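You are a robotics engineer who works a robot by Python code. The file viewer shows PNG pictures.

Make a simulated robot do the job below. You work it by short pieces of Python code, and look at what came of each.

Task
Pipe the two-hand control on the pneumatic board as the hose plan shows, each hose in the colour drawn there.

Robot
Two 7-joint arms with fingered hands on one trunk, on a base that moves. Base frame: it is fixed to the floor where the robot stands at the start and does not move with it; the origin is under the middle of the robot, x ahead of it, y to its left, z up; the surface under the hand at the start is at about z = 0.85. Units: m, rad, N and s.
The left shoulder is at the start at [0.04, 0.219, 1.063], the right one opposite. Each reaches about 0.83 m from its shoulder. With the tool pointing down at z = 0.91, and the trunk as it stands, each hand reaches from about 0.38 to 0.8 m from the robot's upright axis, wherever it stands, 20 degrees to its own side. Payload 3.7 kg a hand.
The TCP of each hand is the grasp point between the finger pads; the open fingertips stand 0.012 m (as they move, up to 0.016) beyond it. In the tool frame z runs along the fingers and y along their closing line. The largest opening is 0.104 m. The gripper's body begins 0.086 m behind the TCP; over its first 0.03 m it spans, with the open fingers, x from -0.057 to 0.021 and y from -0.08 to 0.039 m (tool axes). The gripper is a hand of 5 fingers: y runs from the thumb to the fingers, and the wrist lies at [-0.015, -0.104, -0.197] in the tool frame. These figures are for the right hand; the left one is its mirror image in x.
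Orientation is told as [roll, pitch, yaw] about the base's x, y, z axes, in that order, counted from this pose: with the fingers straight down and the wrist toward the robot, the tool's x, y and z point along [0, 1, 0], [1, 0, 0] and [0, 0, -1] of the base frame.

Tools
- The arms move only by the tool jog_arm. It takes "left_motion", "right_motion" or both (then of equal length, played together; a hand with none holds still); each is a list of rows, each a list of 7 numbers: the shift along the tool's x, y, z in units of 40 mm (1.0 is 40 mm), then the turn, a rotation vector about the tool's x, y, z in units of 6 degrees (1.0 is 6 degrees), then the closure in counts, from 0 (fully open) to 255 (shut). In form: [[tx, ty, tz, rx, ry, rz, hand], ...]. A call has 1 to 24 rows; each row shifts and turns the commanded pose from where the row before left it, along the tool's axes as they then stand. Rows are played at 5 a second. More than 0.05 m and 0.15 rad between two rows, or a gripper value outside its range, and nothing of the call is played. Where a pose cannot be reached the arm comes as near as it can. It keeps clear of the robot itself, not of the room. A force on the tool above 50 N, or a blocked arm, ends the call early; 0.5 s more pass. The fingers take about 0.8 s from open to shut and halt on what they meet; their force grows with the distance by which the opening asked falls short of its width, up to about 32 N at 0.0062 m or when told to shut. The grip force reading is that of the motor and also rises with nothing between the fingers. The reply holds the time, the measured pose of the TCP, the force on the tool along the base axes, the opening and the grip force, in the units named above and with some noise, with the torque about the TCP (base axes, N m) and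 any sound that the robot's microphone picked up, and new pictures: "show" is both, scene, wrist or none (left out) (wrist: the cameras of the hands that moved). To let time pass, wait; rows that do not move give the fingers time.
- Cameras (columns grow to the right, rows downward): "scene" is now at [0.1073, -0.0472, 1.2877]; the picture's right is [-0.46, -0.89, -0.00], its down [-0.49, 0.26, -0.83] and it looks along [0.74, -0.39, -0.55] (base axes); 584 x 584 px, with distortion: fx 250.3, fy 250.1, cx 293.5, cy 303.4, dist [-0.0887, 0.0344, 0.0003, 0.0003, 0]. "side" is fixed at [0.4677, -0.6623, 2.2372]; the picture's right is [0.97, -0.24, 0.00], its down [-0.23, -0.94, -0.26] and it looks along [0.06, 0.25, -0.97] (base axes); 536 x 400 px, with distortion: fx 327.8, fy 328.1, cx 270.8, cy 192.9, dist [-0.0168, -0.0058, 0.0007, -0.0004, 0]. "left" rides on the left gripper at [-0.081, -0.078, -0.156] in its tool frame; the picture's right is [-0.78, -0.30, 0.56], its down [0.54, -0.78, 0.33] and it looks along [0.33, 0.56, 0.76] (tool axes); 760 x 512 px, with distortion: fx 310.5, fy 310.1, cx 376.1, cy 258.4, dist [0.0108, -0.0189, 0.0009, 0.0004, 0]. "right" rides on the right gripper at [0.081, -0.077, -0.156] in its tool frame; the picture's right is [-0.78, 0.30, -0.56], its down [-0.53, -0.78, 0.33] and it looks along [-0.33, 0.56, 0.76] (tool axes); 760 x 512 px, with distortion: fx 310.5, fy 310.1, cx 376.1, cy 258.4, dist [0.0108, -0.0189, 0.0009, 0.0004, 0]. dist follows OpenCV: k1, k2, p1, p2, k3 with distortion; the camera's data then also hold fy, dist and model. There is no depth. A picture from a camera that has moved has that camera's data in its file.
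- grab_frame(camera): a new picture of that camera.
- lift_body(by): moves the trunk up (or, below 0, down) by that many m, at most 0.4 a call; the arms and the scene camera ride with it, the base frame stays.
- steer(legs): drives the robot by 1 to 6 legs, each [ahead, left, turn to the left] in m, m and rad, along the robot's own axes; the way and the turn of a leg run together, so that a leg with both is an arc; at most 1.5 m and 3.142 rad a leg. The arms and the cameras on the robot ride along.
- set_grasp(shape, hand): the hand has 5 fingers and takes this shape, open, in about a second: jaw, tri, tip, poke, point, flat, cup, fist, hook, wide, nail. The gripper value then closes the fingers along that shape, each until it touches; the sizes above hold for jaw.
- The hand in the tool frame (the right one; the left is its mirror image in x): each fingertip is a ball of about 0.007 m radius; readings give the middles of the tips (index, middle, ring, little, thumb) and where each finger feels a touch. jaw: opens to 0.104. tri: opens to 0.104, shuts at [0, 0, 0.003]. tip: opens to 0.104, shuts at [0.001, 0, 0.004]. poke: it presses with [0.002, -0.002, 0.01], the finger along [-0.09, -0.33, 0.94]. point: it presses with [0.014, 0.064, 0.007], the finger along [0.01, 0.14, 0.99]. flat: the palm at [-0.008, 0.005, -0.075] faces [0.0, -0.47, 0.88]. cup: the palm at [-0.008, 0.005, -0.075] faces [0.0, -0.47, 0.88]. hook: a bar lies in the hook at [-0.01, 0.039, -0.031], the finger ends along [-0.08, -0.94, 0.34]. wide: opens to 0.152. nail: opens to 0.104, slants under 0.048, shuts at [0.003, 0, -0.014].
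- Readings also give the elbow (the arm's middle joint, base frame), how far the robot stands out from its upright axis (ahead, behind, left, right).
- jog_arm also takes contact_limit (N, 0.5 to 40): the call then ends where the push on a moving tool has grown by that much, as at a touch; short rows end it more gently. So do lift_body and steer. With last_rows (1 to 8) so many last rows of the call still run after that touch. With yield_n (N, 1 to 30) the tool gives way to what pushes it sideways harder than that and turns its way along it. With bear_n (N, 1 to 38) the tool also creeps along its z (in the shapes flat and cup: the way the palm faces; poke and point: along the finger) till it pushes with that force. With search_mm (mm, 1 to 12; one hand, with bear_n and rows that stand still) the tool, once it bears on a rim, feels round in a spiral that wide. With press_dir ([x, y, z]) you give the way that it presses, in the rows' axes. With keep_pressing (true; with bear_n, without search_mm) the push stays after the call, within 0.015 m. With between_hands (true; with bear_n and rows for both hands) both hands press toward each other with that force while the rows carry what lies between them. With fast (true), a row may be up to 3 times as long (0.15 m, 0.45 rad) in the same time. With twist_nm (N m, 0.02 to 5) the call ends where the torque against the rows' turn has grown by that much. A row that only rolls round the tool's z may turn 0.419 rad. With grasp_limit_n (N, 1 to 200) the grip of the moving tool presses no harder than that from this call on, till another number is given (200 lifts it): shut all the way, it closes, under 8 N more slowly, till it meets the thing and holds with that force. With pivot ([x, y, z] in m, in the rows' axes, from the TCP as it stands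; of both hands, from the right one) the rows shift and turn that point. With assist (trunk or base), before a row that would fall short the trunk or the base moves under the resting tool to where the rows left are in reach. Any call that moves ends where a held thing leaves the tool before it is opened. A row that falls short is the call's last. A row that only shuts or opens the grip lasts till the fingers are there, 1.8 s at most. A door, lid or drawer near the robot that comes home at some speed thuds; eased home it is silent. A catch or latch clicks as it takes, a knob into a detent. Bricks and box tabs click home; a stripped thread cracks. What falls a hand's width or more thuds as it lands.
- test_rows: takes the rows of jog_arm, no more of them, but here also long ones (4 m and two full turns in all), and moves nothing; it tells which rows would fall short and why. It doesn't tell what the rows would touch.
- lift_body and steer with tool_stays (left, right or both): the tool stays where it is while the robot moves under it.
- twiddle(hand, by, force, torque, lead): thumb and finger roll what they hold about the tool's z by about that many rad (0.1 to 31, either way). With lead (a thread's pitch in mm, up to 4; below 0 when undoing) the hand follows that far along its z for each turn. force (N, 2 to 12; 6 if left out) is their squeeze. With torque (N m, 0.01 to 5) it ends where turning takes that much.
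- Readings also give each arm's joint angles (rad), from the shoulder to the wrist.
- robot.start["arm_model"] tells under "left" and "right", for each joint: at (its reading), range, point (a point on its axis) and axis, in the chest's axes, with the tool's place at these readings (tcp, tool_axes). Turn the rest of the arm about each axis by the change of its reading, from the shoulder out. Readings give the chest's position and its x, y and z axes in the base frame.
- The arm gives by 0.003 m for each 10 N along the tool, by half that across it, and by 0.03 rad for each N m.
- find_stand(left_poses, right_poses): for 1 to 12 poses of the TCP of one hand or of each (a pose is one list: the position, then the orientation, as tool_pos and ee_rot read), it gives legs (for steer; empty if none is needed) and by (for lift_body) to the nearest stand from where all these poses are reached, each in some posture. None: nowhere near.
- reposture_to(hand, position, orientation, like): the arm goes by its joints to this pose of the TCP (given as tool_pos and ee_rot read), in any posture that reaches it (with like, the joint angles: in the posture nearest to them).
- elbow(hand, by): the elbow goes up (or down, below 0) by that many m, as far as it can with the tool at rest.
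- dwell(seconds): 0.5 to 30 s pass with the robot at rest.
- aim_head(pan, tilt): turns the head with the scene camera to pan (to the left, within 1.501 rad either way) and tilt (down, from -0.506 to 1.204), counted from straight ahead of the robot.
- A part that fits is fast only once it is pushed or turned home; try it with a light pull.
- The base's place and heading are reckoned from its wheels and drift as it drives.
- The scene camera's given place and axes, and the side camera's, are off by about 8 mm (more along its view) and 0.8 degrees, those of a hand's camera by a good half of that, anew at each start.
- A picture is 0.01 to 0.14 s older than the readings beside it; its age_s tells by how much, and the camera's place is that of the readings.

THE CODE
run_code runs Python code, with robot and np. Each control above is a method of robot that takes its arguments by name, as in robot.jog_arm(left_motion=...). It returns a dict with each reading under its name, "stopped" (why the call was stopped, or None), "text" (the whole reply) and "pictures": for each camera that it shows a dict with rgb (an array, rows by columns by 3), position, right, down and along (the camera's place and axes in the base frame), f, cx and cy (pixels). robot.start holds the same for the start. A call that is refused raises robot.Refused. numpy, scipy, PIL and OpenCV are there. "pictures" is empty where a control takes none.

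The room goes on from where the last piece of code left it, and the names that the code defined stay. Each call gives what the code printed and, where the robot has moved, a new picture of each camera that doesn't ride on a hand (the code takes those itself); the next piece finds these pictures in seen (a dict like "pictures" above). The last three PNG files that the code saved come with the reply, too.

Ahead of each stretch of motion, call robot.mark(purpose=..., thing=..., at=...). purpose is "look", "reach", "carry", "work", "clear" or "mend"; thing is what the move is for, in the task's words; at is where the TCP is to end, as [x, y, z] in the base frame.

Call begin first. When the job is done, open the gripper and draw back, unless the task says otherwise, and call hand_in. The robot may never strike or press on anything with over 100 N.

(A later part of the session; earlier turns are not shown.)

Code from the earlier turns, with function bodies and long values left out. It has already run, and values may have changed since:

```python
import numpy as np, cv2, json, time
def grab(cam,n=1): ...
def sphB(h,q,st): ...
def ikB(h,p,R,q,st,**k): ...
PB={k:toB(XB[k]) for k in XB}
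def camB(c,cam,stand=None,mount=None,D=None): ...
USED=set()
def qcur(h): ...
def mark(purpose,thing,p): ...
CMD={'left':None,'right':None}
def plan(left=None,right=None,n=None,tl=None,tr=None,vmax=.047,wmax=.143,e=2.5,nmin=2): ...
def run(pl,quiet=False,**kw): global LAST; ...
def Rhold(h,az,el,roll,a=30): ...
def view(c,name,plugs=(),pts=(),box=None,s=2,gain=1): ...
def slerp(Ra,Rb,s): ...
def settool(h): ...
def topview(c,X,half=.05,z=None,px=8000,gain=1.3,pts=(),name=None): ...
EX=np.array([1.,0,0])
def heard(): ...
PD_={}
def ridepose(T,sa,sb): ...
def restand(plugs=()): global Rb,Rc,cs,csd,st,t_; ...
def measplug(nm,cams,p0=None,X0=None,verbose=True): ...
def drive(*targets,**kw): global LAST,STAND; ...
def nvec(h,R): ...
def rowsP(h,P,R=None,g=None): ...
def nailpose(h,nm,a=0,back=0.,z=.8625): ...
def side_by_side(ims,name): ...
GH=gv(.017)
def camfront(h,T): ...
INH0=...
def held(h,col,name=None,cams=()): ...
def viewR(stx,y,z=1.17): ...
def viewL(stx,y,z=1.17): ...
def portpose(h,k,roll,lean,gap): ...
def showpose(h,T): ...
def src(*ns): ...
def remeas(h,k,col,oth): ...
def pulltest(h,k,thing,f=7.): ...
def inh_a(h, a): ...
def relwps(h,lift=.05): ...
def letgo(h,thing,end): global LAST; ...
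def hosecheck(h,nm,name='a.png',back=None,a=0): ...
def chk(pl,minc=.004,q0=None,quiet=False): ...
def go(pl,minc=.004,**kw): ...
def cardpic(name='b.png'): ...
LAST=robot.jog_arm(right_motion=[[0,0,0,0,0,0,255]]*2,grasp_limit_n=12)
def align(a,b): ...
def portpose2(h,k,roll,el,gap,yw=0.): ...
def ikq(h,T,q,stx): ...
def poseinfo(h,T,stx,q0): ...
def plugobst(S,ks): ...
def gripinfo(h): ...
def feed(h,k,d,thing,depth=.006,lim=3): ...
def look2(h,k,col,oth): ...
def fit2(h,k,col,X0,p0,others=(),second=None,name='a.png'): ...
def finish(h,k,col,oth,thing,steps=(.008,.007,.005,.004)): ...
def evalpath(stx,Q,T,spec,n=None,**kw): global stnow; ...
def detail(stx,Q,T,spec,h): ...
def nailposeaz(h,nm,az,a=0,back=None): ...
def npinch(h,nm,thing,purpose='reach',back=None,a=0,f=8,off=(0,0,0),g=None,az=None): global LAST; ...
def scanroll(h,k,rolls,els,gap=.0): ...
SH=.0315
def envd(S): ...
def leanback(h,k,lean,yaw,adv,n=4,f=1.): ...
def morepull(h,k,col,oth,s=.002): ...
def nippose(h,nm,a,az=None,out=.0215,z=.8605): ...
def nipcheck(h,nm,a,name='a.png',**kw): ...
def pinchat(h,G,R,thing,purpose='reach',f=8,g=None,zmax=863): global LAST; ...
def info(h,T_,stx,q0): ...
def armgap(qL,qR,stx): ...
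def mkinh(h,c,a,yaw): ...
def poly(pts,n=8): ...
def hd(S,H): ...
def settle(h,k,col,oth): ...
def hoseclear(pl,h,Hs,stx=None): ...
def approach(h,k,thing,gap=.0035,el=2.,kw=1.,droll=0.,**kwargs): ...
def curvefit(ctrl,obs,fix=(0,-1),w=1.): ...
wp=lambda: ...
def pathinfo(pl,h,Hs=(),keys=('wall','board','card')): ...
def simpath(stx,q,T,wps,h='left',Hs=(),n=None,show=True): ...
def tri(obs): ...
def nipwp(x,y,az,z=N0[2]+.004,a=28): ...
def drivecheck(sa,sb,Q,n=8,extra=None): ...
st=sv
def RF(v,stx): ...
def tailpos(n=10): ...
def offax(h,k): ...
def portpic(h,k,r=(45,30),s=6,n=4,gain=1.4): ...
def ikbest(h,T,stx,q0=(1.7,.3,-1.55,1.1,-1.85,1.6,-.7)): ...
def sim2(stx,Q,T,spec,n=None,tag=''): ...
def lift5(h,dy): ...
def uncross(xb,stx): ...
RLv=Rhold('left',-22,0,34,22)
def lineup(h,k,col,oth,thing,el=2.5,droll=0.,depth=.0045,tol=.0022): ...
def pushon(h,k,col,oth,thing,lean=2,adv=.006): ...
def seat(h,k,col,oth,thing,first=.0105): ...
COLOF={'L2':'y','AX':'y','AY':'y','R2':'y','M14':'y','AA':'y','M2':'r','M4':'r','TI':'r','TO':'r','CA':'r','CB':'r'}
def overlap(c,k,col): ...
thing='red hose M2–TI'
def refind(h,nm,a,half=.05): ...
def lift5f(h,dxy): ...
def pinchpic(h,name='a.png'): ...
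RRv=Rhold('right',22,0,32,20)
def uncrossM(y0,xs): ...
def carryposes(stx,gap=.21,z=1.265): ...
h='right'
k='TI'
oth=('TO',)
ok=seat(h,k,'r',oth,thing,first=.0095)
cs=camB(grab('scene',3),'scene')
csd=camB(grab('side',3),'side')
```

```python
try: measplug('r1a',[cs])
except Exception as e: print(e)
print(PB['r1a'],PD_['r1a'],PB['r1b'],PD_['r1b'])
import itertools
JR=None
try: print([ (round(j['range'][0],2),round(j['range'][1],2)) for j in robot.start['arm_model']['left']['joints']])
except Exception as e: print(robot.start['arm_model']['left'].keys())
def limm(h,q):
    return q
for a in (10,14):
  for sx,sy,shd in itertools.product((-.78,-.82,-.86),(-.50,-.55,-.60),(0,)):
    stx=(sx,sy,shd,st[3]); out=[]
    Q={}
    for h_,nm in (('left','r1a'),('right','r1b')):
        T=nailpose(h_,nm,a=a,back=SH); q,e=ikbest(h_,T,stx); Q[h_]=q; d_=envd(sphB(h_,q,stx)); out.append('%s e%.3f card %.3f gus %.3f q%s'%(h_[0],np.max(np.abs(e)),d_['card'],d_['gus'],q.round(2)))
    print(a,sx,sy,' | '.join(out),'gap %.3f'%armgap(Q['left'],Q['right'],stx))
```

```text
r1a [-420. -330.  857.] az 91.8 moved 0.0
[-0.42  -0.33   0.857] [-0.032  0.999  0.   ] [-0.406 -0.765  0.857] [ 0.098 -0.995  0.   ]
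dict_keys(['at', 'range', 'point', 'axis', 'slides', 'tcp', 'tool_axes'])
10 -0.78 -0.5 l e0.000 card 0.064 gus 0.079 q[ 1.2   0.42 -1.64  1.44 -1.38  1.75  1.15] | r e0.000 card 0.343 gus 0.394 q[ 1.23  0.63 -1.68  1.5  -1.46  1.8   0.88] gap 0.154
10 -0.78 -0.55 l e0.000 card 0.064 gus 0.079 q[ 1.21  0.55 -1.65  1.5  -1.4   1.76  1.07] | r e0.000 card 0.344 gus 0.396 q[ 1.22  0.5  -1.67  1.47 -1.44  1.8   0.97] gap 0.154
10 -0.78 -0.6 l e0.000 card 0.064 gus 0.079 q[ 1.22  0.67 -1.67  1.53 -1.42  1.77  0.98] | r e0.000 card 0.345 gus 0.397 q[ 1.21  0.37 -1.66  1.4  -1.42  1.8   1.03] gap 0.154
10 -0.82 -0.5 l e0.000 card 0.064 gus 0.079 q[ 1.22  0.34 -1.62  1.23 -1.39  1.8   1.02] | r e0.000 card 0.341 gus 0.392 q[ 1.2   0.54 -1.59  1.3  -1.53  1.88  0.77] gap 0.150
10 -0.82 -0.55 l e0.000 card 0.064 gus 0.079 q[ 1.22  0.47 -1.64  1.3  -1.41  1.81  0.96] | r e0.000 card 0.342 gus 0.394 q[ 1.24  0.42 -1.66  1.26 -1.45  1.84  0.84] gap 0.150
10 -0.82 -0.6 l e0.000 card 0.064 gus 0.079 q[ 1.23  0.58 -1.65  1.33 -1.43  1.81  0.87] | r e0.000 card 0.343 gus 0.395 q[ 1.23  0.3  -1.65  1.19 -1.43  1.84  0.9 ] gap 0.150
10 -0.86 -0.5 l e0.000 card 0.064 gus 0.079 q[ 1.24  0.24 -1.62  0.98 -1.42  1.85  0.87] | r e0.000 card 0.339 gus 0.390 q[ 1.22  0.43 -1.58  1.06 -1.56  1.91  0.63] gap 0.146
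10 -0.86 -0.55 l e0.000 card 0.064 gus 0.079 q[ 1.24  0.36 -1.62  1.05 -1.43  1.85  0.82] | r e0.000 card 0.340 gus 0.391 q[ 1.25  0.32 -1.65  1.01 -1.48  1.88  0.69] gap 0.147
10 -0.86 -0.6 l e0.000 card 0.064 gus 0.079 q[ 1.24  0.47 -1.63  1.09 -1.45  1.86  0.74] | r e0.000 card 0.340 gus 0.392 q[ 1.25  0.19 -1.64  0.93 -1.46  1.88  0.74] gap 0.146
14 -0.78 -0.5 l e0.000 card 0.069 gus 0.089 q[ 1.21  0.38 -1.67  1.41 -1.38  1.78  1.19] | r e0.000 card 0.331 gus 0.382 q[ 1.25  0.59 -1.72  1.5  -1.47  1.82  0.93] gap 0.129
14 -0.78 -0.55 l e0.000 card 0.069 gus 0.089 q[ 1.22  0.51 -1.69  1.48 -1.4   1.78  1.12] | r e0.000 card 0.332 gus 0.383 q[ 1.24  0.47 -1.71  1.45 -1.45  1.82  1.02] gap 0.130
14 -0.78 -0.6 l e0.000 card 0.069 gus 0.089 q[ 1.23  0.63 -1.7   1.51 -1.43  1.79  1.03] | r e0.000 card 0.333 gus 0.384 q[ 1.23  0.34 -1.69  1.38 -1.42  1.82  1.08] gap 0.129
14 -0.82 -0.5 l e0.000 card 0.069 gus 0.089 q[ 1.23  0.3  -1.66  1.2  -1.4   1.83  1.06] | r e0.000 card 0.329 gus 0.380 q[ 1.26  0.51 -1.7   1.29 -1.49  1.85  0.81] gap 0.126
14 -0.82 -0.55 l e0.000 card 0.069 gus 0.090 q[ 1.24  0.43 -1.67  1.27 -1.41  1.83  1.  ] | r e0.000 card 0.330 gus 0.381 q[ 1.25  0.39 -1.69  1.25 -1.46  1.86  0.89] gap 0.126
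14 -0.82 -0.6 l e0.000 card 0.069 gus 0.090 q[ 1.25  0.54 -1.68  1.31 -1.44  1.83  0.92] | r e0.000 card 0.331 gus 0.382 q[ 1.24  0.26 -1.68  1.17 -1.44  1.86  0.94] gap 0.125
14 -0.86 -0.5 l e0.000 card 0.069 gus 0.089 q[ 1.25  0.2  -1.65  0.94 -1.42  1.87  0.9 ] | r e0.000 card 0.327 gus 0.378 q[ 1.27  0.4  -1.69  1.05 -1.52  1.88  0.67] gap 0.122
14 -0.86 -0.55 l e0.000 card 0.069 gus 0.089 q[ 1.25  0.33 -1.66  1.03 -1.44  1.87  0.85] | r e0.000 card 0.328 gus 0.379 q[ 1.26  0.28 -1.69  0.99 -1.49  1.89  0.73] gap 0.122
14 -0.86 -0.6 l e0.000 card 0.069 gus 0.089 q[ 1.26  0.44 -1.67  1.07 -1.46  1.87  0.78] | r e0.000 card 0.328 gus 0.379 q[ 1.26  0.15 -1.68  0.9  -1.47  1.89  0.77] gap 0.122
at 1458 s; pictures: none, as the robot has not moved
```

```python
print(np.round(robot.start['arm_model']['left']['range'],2).tolist())
p,R=CMD['left']; n_=nvec('left',R); print(n_)
Q0={x:qcur(x) for x in ('left','right')}; T0=dict(CMD)
endL=(np.array([-.10,-.035,1.255]),R)
specA=dict(left=[(p+n_*.012,R,GH),(p+n_*.05-EX*.012,R,GH),(endL[0],R,GH)],tl=[.2,.5,1])
Q1,T1=sim2(st,Q0,T0,specA,tag='lift')
S1=(-.81,-.55,0,st[3]); print(drivecheck(st,S1,Q1))
T1r={x:ridepose(T1[x],st,S1) for x in T1}; print({x:T1r[x][0].round(3) for x in T1r})
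GL,RL=nailpose('left','r1a',a=12,back=SH); GR,RR=nailpose('right','r1b',a=12,back=SH); print(GL,GR)
HL=GL+[0,0,.023]; HR=GR+[0,0,.023]
specB=dict(left=[(np.array([-.33,-.38,1.12]),slerp(T1r['left'][1],RL,.5),GH),(HL+[0,0,.06],RL,GH),(HL,RL,GH)],right=[(np.array([-.34,-.72,1.10]),slerp(T1r['right'][1],RR,.5),GH),(HR+[0,0,.06],RR,GH),(HR,RR,GH)],tl=[.45,.85,1],tr=[.45,.85,1])
Q2,T2=sim2(S1,Q1,T1r,specB,tag='hover')
cL,cR=carryposes(S1); print(cL[0],cR[0])
specC=dict(left=[(GL+[0,-.012,.05],RL,255),(np.array([-.39,-.42,1.03]),slerp(RL,cL[1],.4),255),(cL[0],cL[1],255)],right=[(GR+[0,.012,.05],RR,255),(np.array([-.385,-.675,1.03]),slerp(RR,cR[1],.4),255),(cR[0],cR[1],255)],tl=[.15,.5,1],tr=[.15,.5,1])
Q3,T3=sim2(S1,Q2,T2,specC,tag='carry')
```

```text
[[-1.15, 2.97], [-0.4, 2.57], [-2.57, 2.57], [0.03, 2.51], [-2.86, 2.86], [-2.01, 2.01], [-3.0, 3.0]]
[-0.     0.446  0.895]
lift rows 6
    l card 0.086 gus 0.195 board 0.016 table 0.270 wall 0.099 other 0.183 chest 0.158 -err -0.000 lim 0.119 [ 2.12  0.61 -1.69  1.22 -1.5   1.89 -0.83]
{'l.card': 0.127, 'l.gus': 0.268, 'l.board': 0.097, 'l.table': 0.355, 'l.wall': 0.149, 'r.card': 0.16, 'r.gus': 0.3, 'r.board': 0.133, 'r.table': 0.388, 'r.wall': 0.209}
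{'left': array([-0.249, -0.296,  1.255]), 'right': array([-0.233, -0.593,  1.26 ])}
[-0.418 -0.361  0.848] [-0.408 -0.735  0.848]
hover rows 26
    l card 0.077 gus 0.098 board 0.248 table 0.009 wall 0.299 other 0.093 chest 0.143 -err -0.000 lim 0.023 [ 1.49  0.44 -2.02  1.39 -1.12  1.62  0.97]
    r card 0.330 gus 0.391 board 0.366 table 0.009 wall 0.314 other 0.093 chest 0.121 -err -0.000 lim 0.168 [ 1.54  0.37 -2.1   1.36 -1.12  1.61  0.85]
[-0.255 -0.445  1.265] [-0.26  -0.655  1.265]
carry rows 23
    l card 0.078 gus 0.100 board 0.249 table 0.010 wall 0.321 other 0.021 chest 0.147 -err -0.000 lim 0.239 [ 2.05  0.49 -1.53  1.32 -1.44  1.7  -0.88]
    r card 0.322 gus 0.384 board 0.408 table 0.010 wall 0.323 other 0.021 chest 0.138 -err -0.000 lim 0.272 [ 2.1   0.48 -1.6   1.32 -1.39  1.69 -0.91]
at 1458 s; pictures: none, as the robot has not moved
```

```python
letgo('left',thing,endL[0])
p,R=CMD['left']
go(plan(left=[(p+n_*.012,R,GH),(p+n_*.05-EX*.012,R,GH),(endL[0],R,GH)],tl=[.2,.5,1],n=7),quiet=True); print(LAST['stopped'],heard())
thing='red hose M4–CA'
mark('reach',thing,HL)
drive(S1[:3]); restand(); settool('left'); settool('right')
for nm in ('r1a','r1b','r3b'):
    try: measplug(nm,[cs])
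    except Exception as e: print(nm,e)
```

```text
rows 7
left card 0.088 gus 0.195 board 0.012 table 0.270 wall 0.096 other 0.185 chest 0.157 -err -0.000 lim 0.118
None []
stand [-0.805 -0.544  0.     1.228] None []
  stand fit n 15 shift [-1.5  1.7  0.1] rms 0.10
  st [-0.806 -0.542  0.     1.228]
r1a [-420.9 -330.1  857. ] az 91.5 moved 0.8
r1b [-407.3 -766.5  857. ] az -86.7 moved 2.0
r3b [ -45.9 -736.6  857. ] az -93.9 moved 1.5
at 1464 s; pictures: scene, side
```

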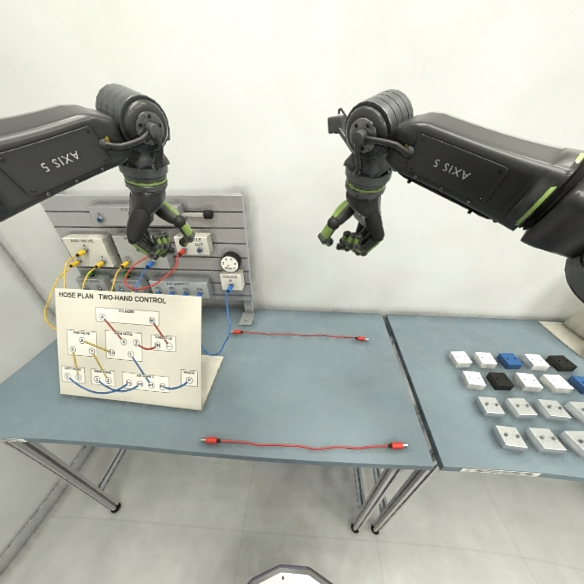

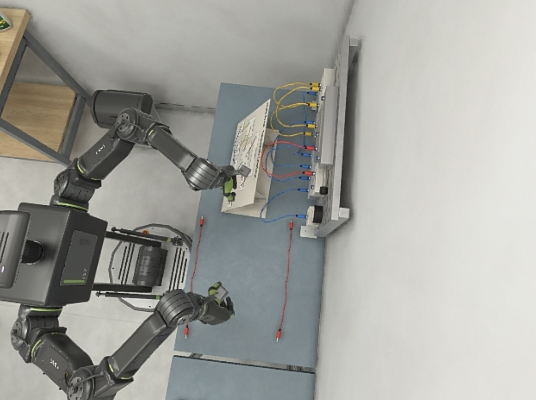

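```python
measplug('r1a',[cs,csd]); measplug('r1b',[cs,csd])
GL,RL=nailpose('left','r1a',a=12,back=SH); GR,RR=nailpose('right','r1b',a=12,back=SH)
HL=GL+[0,0,.024]; HR=GR+[0,0,.024]
specB=dict(left=[(np.array([-.33,-.345,1.10]),slerp(CMD['left'][1],RL,.5),GH),(HL+[0,0,.055],RL,GH),(HL,RL,GH)],right=[(np.array([-.33,-.71,1.09]),slerp(CMD['right'][1],RR,.5),GH),(HR+[0,0,.055],RR,GH),(HR,RR,GH)],tl=[.45,.85,1],tr=[.45,.85,1])
mark('reach',thing,HL)
go(plan(**specB,n=24) if False else plan(**specB),quiet=True); print(LAST['stopped'],heard(),qcur('left').round(2),qcur('right').round(2))
hosecheck('left','r1a','a.png',a=12); hosecheck('right','r1b','b.png',a=12)
```

```text
r1a [-420.6 -330.   857. ] az 91.6 moved 0.3
r1b [-407.  -766.3  857. ] az -86.5 moved 0.3
rows 26
left card 0.078 gus 0.099 board 0.241 table 0.010 wall 0.297 other 0.109 chest 0.147 -err -0.000 lim 0.112
right card 0.320 gus 0.396 board 0.355 table 0.010 wall 0.308 other 0.109 chest 0.120 -err -0.000 lim 0.180
None [] [ 1.61  0.36 -2.22  1.4  -0.97  1.5   0.92] [ 1.58  0.38 -2.17  1.37 -1.06  1.57  0.84]
r1a [-423.4 -329.7  857. ] az 91.6 moved 2.8
  to go [ -2.    1.6 -25.2] turn 0.3
r1b [-409.5 -768.4  857. ] az -86.0 moved 3.2
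  to go [ -2.   -0.6 -24.3] turn 0.8
at 1471 s; pictures: scene, side, a.png, b.png
```

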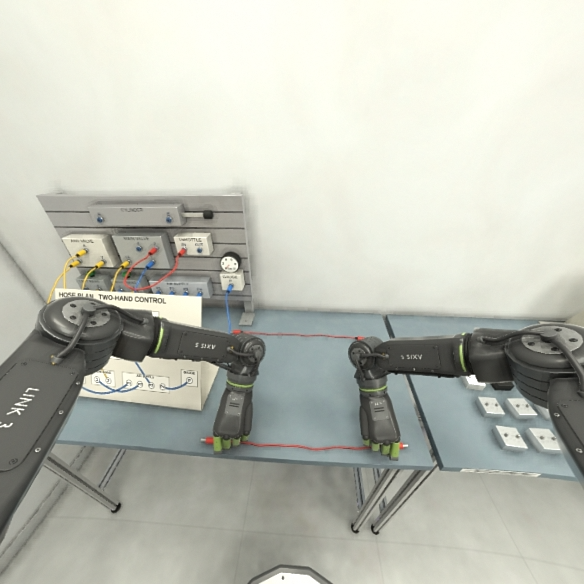

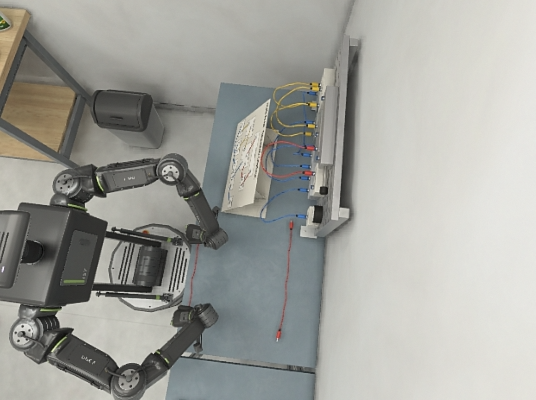

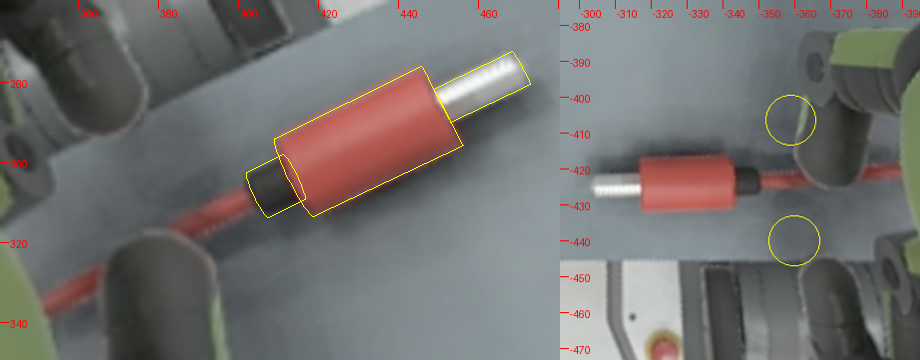

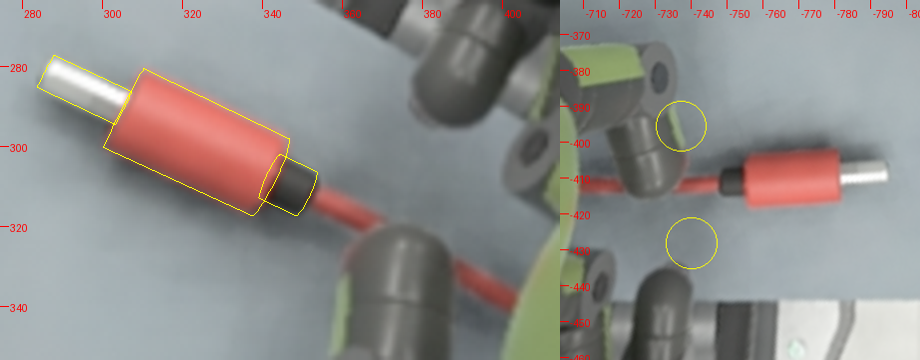

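```python
npinch('left','r1a',thing,a=12,back=.032,off=(.001,0,0)); gripinfo('left')
hosecheck('right','r1b','b.png',a=12)
npinch('right','r1b',thing,a=12,back=.032); gripinfo('right')
cl=camB(grab('left',2),'left'); cr=camB(grab('right',2),'right')
side_by_side([view(cl,None,box=(300,220,480,360),s=3,gain=1.4),view(cr,None,box=(280,220,460,360),s=3,gain=1.4)],'a.png')
```

```text
down: [857.1 858.7] [-0.1 -0.9  0.6] stopped  shut: [856.  857.9] [ 0.  -0.   2.5] gf 5.1
   sep 16.0 gf 5.1 touch [[-0.0004, 0.0048, -0.0079], None, None, None, [0.0009, -0.0151, -0.0079]]
r1b [-409.6 -766.9  857. ] az -86.6 moved 1.5
  to go [ -1.8   1.  -24.4] turn 0.6
  down: [856.2 857. ] [-0.4  0.1  0.9] stopped  shut: [855.5 858. ] [ 0.3 -0.2  2.4] gf 3.7
   sep 16.2 gf 3.7 touch [[-0.0003, 0.0057, -0.0073], None, None, None, [-0.0014, -0.016, -0.0083]]
at 1480 s; pictures: scene, side, b.png, a.png
```

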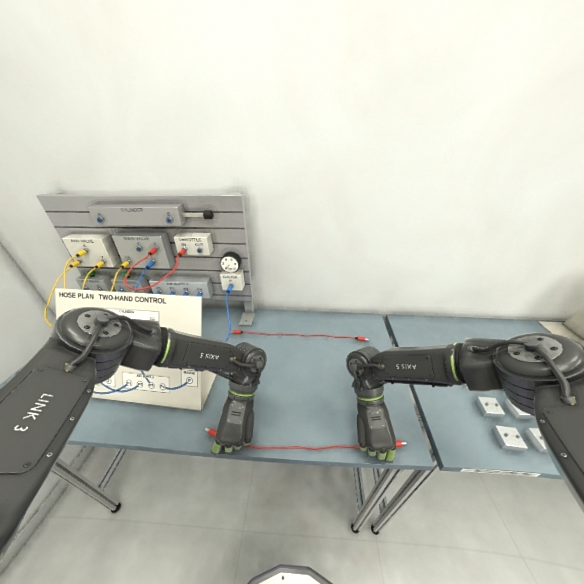

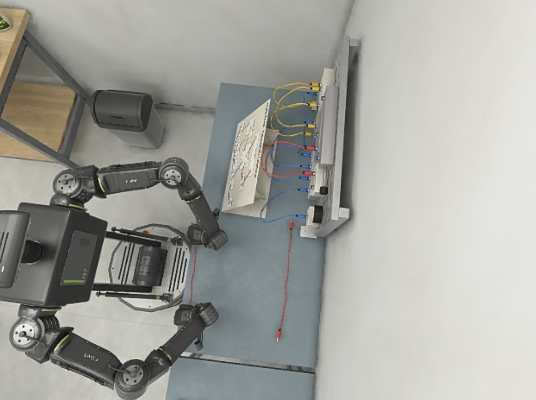

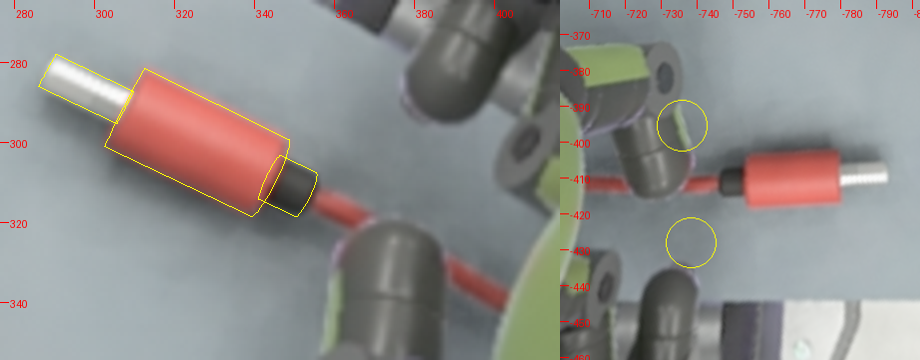

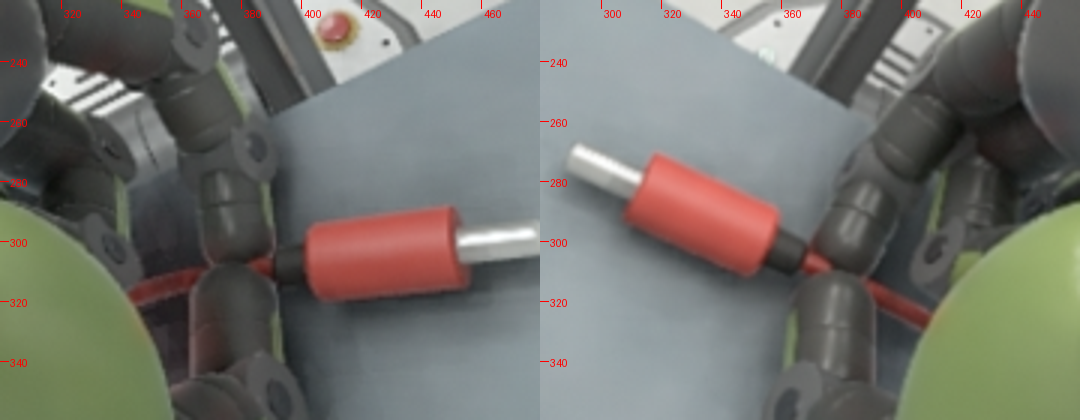

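```python
def lift5b(dL,dR):
    pl={}
    for h_,dxy in (('left',dL),('right',dR)):
        p,R=CMD[h_]; dxy=np.r_[dxy,0]; pl.update(rowsP(h_,[p+dxy*f+[0,0,z] for f,z in ((0.05,.006),(.16,.014),(.35,.024),(.62,.036),(1,.05))]))
    mark('carry',thing,pl['left']['P'][-1]); return run(pl,quiet=True,grasp_limit_n=14)
if CMD['left'] is None: settool('left')
lift5b([.006,-.014],[.003,.014]); print(LAST['stopped'],heard())
gripinfo('left'); gripinfo('right'); held('left','r','a.png'); held('right','r','b.png')
```

```text
None []
   sep 10.1 gf 6.4 touch None
   sep 10.9 gf 6.1 touch None
  plug in tool [-32.7  -8.6  -2.7] a 14.8 yaw -11.3 boot end - pads [-8.9 -2.4  2.8] [108]
  plug in tool [31.  -2.1 -2.9] a 17.1 yaw -2.3 boot end - pads [8.  0.7 2.1] [101]
at 1481 s; pictures: scene, side, a.png, b.png
```

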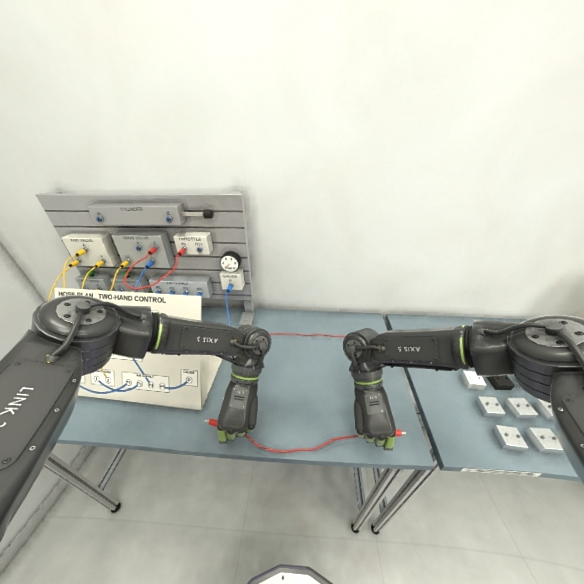

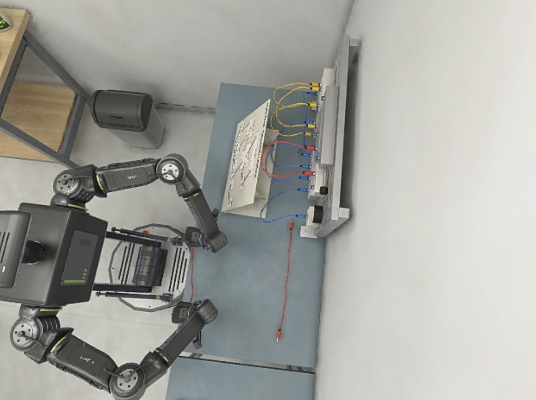

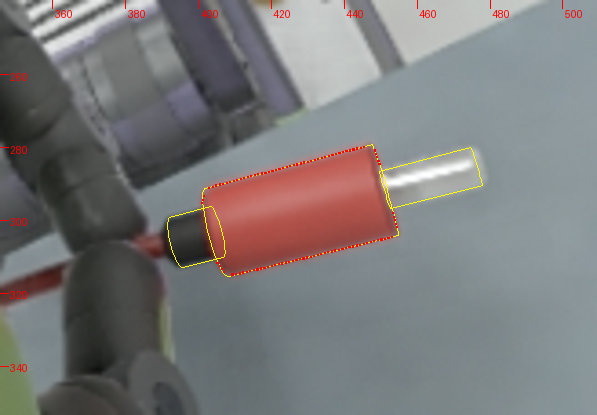

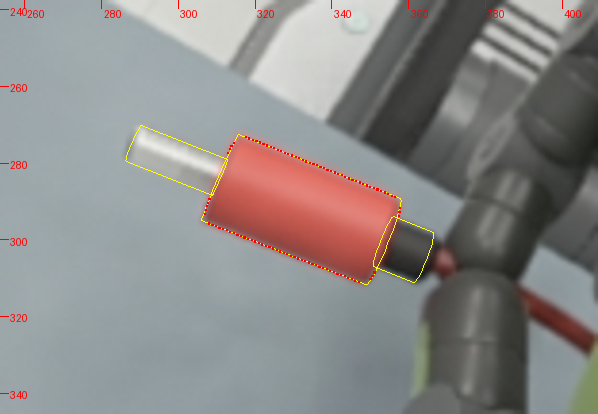

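```python
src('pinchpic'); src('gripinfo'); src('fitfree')
for h_ in ('left','right'): print(np.array(LAST[h_+'_fingertips']).round(4).tolist(),LAST[h_+'_gripper_force'],[k_ for k_ in LAST if k_.startswith(h_)])
pinchpic('left','a.png'); pinchpic('right','b.png')
```

```text
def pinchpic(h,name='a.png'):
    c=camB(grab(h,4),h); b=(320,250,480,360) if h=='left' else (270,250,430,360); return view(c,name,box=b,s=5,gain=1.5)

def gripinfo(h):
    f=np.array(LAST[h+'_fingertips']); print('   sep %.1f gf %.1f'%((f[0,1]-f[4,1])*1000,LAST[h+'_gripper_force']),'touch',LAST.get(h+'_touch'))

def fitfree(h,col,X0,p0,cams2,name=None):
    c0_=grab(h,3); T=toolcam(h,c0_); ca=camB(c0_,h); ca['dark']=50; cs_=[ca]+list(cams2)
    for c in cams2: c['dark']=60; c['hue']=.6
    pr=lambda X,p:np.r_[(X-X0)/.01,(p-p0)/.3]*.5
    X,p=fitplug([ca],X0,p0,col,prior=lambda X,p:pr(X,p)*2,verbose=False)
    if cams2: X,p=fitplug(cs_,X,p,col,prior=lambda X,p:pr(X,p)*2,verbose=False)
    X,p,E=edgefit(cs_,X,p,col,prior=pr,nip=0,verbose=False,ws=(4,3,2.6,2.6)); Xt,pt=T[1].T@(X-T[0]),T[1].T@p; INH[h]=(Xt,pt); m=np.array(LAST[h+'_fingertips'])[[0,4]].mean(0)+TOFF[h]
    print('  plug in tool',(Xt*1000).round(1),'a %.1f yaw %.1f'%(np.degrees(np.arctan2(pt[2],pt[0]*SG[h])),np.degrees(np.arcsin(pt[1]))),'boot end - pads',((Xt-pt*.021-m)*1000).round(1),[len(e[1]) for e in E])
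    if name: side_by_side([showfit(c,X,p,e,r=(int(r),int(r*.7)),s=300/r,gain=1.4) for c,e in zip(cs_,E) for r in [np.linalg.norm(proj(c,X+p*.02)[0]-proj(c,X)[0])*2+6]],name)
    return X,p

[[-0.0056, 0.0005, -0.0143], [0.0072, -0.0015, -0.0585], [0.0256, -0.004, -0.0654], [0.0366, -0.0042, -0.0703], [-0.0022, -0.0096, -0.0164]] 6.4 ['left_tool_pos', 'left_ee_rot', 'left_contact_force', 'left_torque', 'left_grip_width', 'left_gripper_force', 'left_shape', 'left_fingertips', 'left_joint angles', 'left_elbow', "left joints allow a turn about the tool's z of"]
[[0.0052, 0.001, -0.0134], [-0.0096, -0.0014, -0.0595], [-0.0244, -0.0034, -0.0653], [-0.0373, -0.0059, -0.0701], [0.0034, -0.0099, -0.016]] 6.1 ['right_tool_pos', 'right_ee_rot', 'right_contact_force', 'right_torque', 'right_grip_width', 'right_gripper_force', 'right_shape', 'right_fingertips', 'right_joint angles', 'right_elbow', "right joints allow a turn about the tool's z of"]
at 1481 s; pictures: a.png, b.png
```

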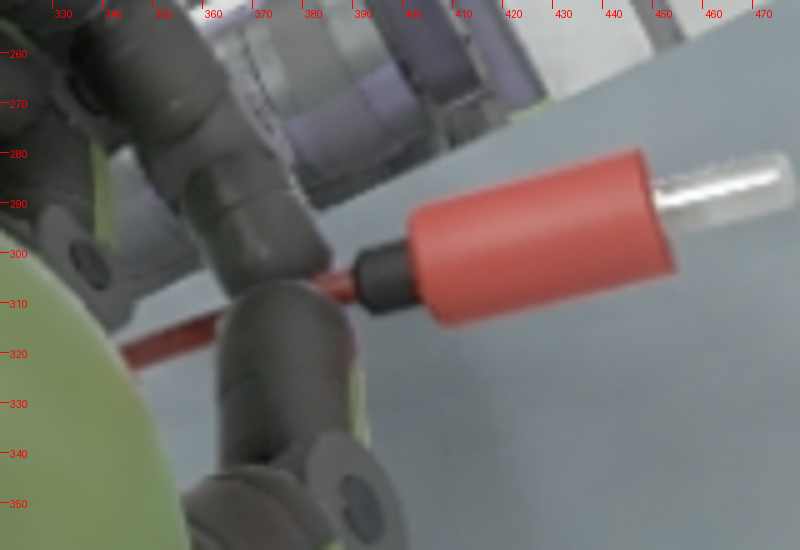

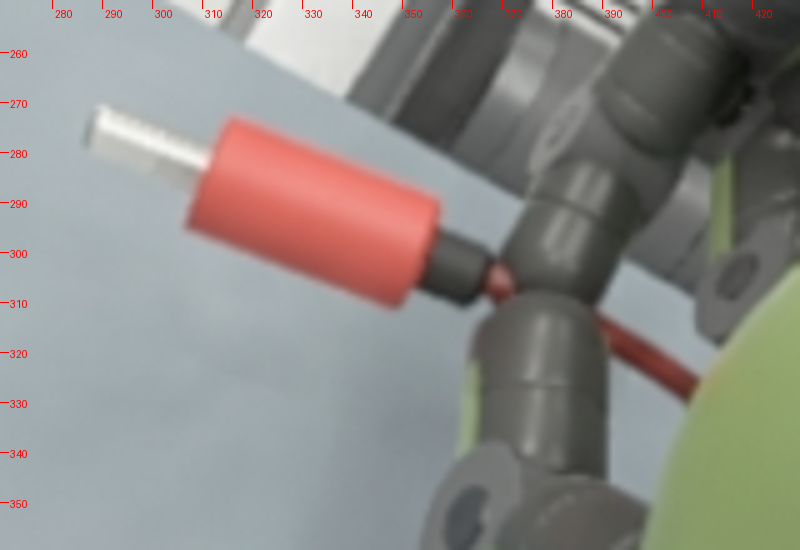

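```python
cL,cR=carryposes(st); pL,RL=CMD['left']; pR,RR=CMD['right']; ym=(pL[1]+pR[1])/2; print(pL,pR,cL[0],cR[0])
specC=dict(left=[(np.array([-.395,ym+.152,1.0]),slerp(RL,cL[1],.3),255),(np.array([-.335,ym+.128,1.14]),slerp(RL,cL[1],.66),255),(cL[0],cL[1],255)],right=[(np.array([-.39,ym-.152,1.0]),slerp(RR,cR[1],.3),255),(np.array([-.335,ym-.128,1.14]),slerp(RR,cR[1],.66),255),(cR[0],cR[1],255)],tl=[.3,.66,1],tr=[.3,.66,1])
pl=plan(**specC,n=24); print(np.linalg.norm(pl['left']['P']-pl['right']['P'],axis=1).round(3))
mark('carry',thing,cL[0]); go(pl,quiet=True); print(LAST['stopped'],heard())
gripinfo('left'); gripinfo('right'); held('left','r','a.png'); held('right','r','b.png')
```

```text
[-0.414 -0.376  0.893] [-0.408 -0.724  0.892] [-0.251 -0.437  1.265] [-0.256 -0.647  1.265]
[0.347 0.346 0.341 0.334 0.328 0.321 0.314 0.308 0.302 0.295 0.289 0.283 0.277 0.271 0.265 0.259 0.253 0.247 0.241 0.235 0.228 0.222 0.216 0.212 0.21 ]
rows 24
left card 0.092 gus 0.128 board 0.258 table 0.035 wall 0.318 other 0.056 chest 0.143 -err -0.000 lim 0.291
right card 0.332 gus 0.390 board 0.411 table 0.034 wall 0.319 other 0.056 chest 0.141 -err -0.000 lim 0.273
None []
   sep 10.1 gf 6.3 touch None
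   sep 10.9 gf 6.4 touch None
  plug in tool [-33.7  -6.5  -4.2] a 14.2 yaw -5.2 boot end - pads [-9.6 -2.5  1.4] [105]
  plug in tool [30.6  1.1 -2.2] a 18.0 yaw 4.3 boot end - pads [7.7 1.4 2.4] [100]
at 1488 s; pictures: scene, side, a.png, b.png
```

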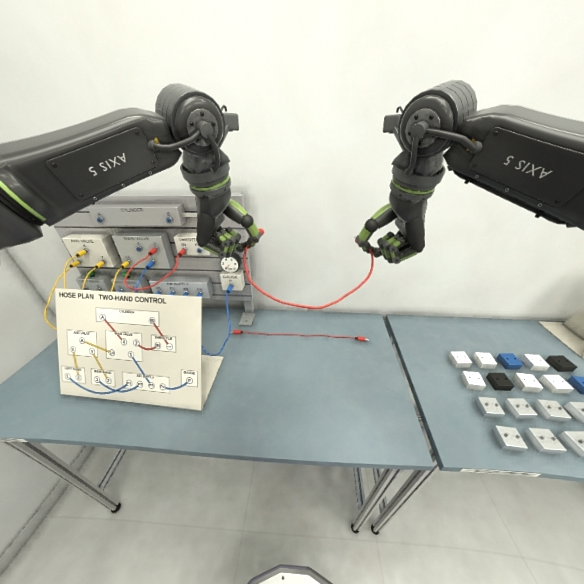

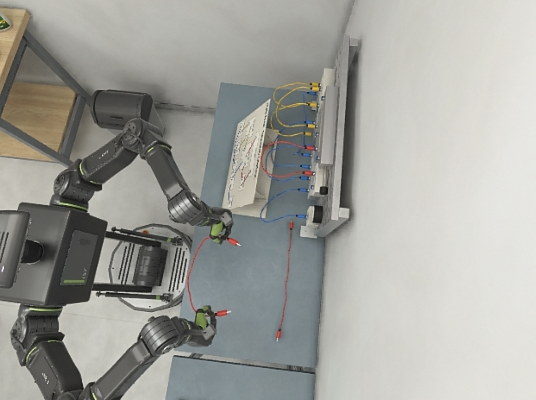

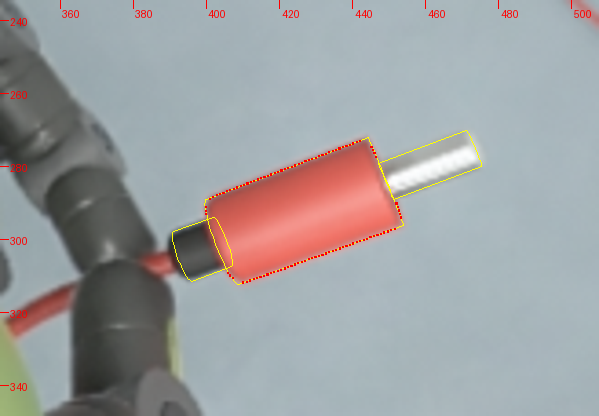

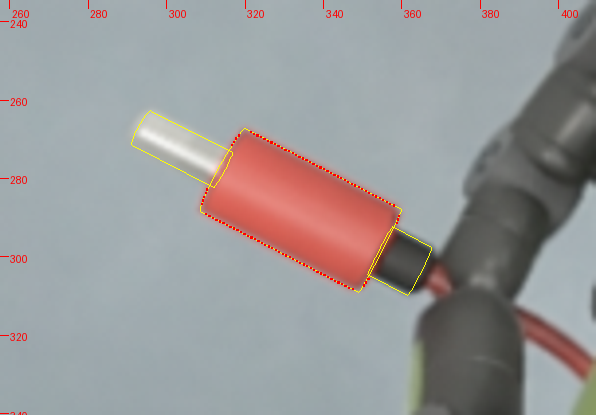

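```python
h='left'; k='M4'; oth=('CA',)
print(PB['M4'],PB['CA'],PB['M2'],PB['M14'],PB['AA'])
Q0={x:qcur(x) for x in ('left','right')}
S2=(-.697,-.15,-.15,st[3]); print(drivecheck(st,S2,Q0))
Tr={x:ridepose(CMD[x],st,S2) for x in CMD}; print({x:Tr[x][0].round(3) for x in Tr})
for roll in (24,28,32):
    Tp=portpose2(h,k,roll,3,.024); showpose(h,Tp)
    Vr=(np.array([-.125,-.245,1.25]),Rhold('right',28,0,25,22))
    spec=dict(left=[(Tp[0]+[-.035,-.02,.07],slerp(Tr['left'][1],Tp[1],.7),255),(Tp[0],Tp[1],255)],right=[((Tr['right'][0]+Vr[0])/2,slerp(Tr['right'][1],Vr[1],.6),255),(Vr[0],Vr[1],255)],tl=[.6,1],tr=[.6,1])
    Q1,T1=sim2(S2,Q0,Tr,spec,tag='roll %d'%roll); print(Tp[0].round(3),np.linalg.norm(Tp[0]-Vr[0]))
    Te=portpose2(h,k,roll,0,-.0125); q,e=ikB(h,Te[0],Te[1],Q1['left'],S2); print('  seated',{a_:round(float(b_),3) for a_,b_ in envd(sphB(h,q,S2)).items()})
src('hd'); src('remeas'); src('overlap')
```

```text
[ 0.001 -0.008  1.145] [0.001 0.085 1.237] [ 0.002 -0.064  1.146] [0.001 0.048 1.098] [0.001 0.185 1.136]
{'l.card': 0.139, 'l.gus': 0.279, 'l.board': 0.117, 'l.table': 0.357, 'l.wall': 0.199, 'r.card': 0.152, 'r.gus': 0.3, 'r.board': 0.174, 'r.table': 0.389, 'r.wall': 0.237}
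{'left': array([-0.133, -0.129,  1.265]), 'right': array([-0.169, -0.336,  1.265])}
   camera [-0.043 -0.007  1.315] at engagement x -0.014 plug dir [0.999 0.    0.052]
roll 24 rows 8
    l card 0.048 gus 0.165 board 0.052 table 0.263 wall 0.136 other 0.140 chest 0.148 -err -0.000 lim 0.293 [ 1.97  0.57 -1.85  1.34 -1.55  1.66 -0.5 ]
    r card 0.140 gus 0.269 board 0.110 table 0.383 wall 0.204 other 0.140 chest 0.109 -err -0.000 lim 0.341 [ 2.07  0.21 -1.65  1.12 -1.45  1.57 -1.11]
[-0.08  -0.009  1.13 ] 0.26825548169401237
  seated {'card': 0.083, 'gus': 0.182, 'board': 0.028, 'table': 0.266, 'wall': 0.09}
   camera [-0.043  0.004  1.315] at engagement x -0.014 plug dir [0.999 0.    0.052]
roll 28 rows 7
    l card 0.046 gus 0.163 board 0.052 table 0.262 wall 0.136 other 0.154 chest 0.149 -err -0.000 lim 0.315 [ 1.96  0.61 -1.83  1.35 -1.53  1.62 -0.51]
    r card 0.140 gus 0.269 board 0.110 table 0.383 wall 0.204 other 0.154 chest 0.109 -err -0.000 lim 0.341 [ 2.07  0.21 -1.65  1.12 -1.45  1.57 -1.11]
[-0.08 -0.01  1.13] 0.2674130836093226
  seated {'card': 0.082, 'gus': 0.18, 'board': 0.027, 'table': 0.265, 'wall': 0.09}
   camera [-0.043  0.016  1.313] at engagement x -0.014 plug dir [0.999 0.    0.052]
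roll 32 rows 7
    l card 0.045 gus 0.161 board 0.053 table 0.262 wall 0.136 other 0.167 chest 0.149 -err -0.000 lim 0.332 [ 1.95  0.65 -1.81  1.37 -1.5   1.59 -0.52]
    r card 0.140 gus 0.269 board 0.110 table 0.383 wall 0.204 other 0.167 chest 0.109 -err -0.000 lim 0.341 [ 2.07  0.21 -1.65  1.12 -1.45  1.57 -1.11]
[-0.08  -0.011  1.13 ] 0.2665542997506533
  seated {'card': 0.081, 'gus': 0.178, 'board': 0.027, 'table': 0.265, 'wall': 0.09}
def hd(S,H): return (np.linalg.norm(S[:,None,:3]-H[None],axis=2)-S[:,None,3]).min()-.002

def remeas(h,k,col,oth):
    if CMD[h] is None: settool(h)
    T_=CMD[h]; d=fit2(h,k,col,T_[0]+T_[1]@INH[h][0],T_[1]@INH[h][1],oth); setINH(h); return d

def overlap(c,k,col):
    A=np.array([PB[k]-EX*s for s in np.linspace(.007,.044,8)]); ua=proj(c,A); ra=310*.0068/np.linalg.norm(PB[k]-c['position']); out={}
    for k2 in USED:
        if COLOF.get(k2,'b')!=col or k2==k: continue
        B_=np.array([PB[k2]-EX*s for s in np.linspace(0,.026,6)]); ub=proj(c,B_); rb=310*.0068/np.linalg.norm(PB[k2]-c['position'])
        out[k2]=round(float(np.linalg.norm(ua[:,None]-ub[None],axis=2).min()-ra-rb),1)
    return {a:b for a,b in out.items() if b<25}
at 1488 s; pictures: none, as the robot has not moved
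```

```python
for k_ in ('M2','TI','M4','CA','TO','CB'): COLOF[k_]='r'
Tp=portpose2(h,k,29,3,.024); mark('carry',thing,Tp[0])
drive(S2[:3]); restand(); settool('left'); settool('right'); held('left','r'); gripinfo('left'); gripinfo('right')
Tp=portpose2(h,k,29,3,.024); showpose(h,Tp)
Vr=(np.array([-.125,-.225,1.245]),Rhold('right',28,0,25,22))
spec=dict(left=[(Tp[0]+[-.025,-.02,.065],slerp(CMD['left'][1],Tp[1],.7),255),(Tp[0],Tp[1],255)],right=[((CMD['right'][0]+Vr[0])/2+[0,.02,0],slerp(CMD['right'][1],Vr[1],.6),255),(Vr[0],Vr[1],255)],tl=[.6,1],tr=[.6,1])
pl=plan(**spec,n=11); print(np.linalg.norm(pl['left']['P']-pl['right']['P'],axis=1).round(3))
mark('carry',thing,Tp[0]); go(pl,quiet=True); print(LAST['stopped'],heard()); gripinfo('left'); gripinfo('right')
d=settle(h,k,'r',oth)
```

```text
stand [-0.693 -0.158 -0.152  1.229] None []
  stand fit n 16 shift [0.5 2.8 2.9] rms 0.07
  st [-0.692 -0.157 -0.149  1.229]
  plug in tool [-33.8  -6.4  -4.4] a 13.7 yaw -5.2 boot end - pads [-9.6 -2.5  1.4] [101]
   sep 10.1 gf 6.4 touch None
   sep 10.9 gf 6.5 touch None
   camera [-0.042  0.007  1.314] at engagement x -0.013 plug dir [0.999 0.    0.052]
[0.21  0.213 0.22  0.229 0.236 0.241 0.243 0.244 0.245 0.247 0.247 0.247]
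rows 11
left card 0.047 gus 0.163 board 0.052 table 0.262 wall 0.135 other 0.139 chest 0.149 -err -0.000 lim 0.328
right card 0.134 gus 0.263 board 0.110 table 0.378 wall 0.204 other 0.139 chest 0.103 -err -0.000 lim 0.347
None []
   sep 10.1 gf 6.4 touch None
   sep 10.9 gf 6.5 touch None
   2-view: tip->port [24.1  3.2  1.6] dir [ 0.996 -0.046  0.073] edges [108, 60] tips-plug [-31.6   3.5  -2.1]
at 1507 s; pictures: scene, side, a.png
```

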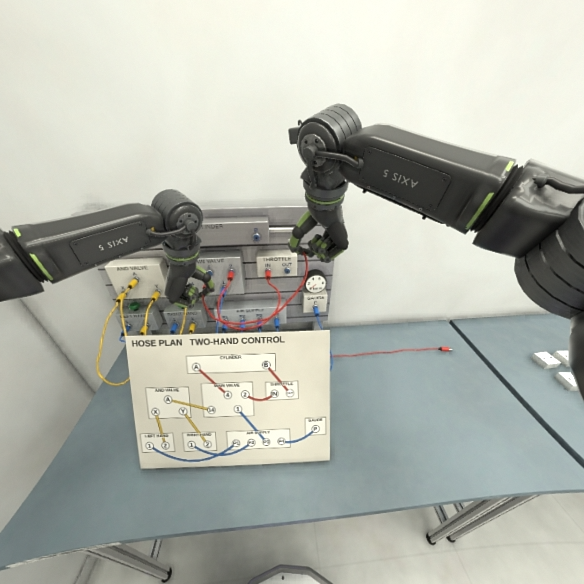

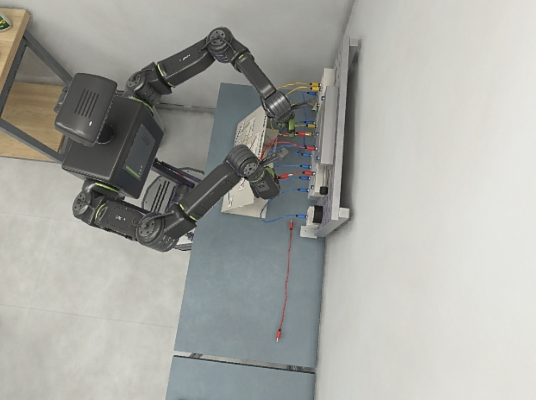

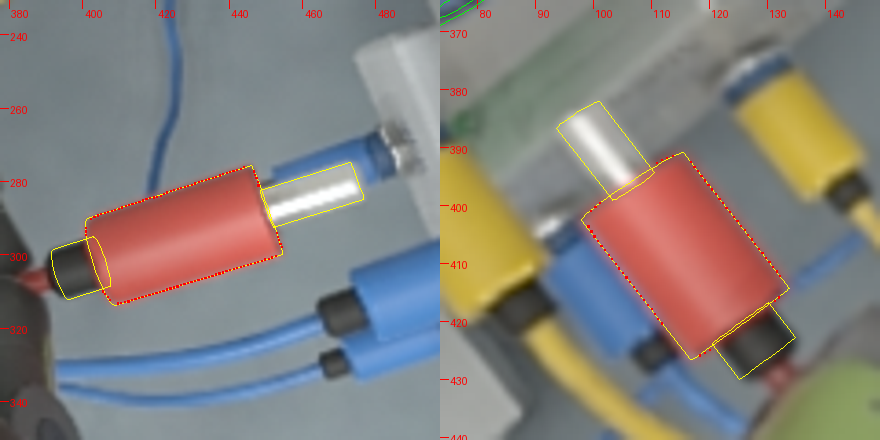

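```python
d=lineup(h,k,'r',oth,thing,el=2.5)
```

```text
camera [-0.019  0.011  1.315] at engagement x -0.009 plug dir [ 0.999 -0.     0.044]
rows 4
left card 0.050 gus 0.164 board 0.038 table 0.262 wall 0.111 other 0.135 chest 0.162 -err -0.000 lim 0.361
   2-view: tip->port [ 3.4 -1.  -1.5] dir [ 0.998 -0.002  0.058] edges [109, 69] tips-plug [-32.5   1.7  -1.4]
(array([ 1. , -0.3,  0.1]), array([ 0.005, -0.002, -0.018]))
None
   2-view: tip->port [-2.2 -0.2  0.4] dir [0.999 0.021 0.046] edges [106, 70] tips-plug [-30.8   0.6  -1.3]
   (array([-2.2,  0.6,  0.2]), array([ 0.013, -0.002,  0.021]))
   sep 10.1 gf 8.0 touch None
[-0.011  0.01   1.315]
at 1512 s; pictures: scene, side, a.png
```

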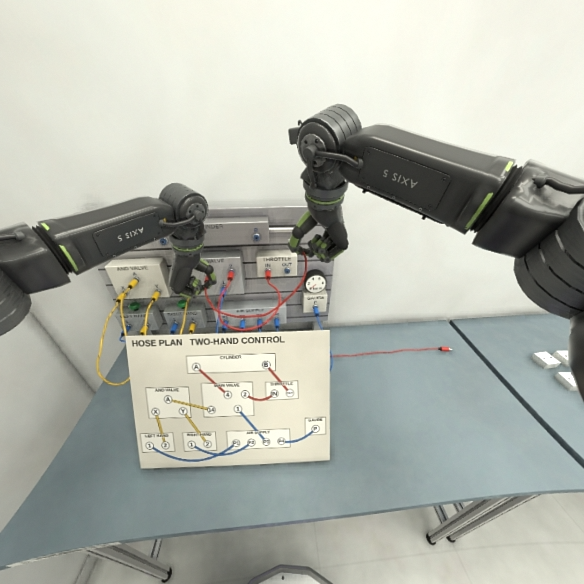

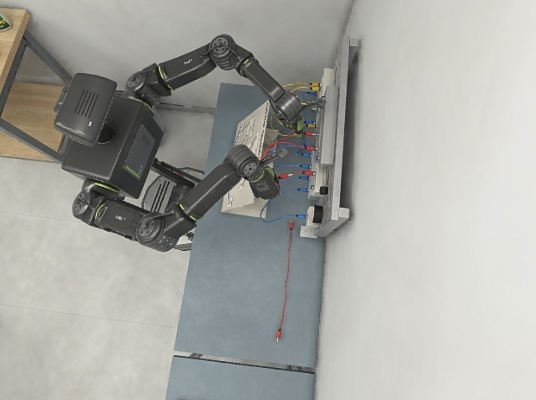

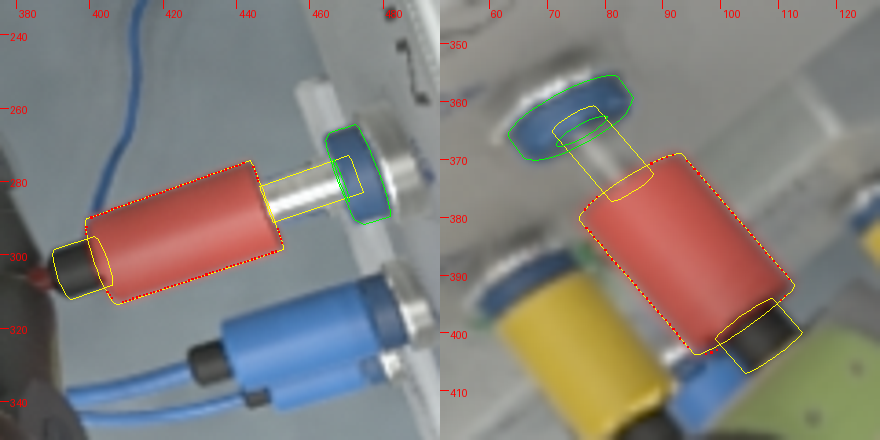

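```python
d=pushon(h,k,'r',oth,thing,lean=2,adv=.006)
```

```text
rows 4
left card 0.072 gus 0.174 board 0.029 table 0.265 wall 0.103 other 0.134 chest 0.159 -err -0.000 lim 0.370
None []
   2-view: tip->port [-6.3 -0.2 -0.1] dir [ 0.999 -0.009  0.045] edges [102, 70] tips-plug [-29.6   0.8  -0.2]
   (array([-3.7, -0.6,  0. ]), array([-0.036,  0.008,  0.004]))
   sep 6.7 gf 24.0 touch None
[-0.011  0.012  1.318] tips off axis [ 1.2 -1.3]
at 1513 s; pictures: scene, side, a.png
```

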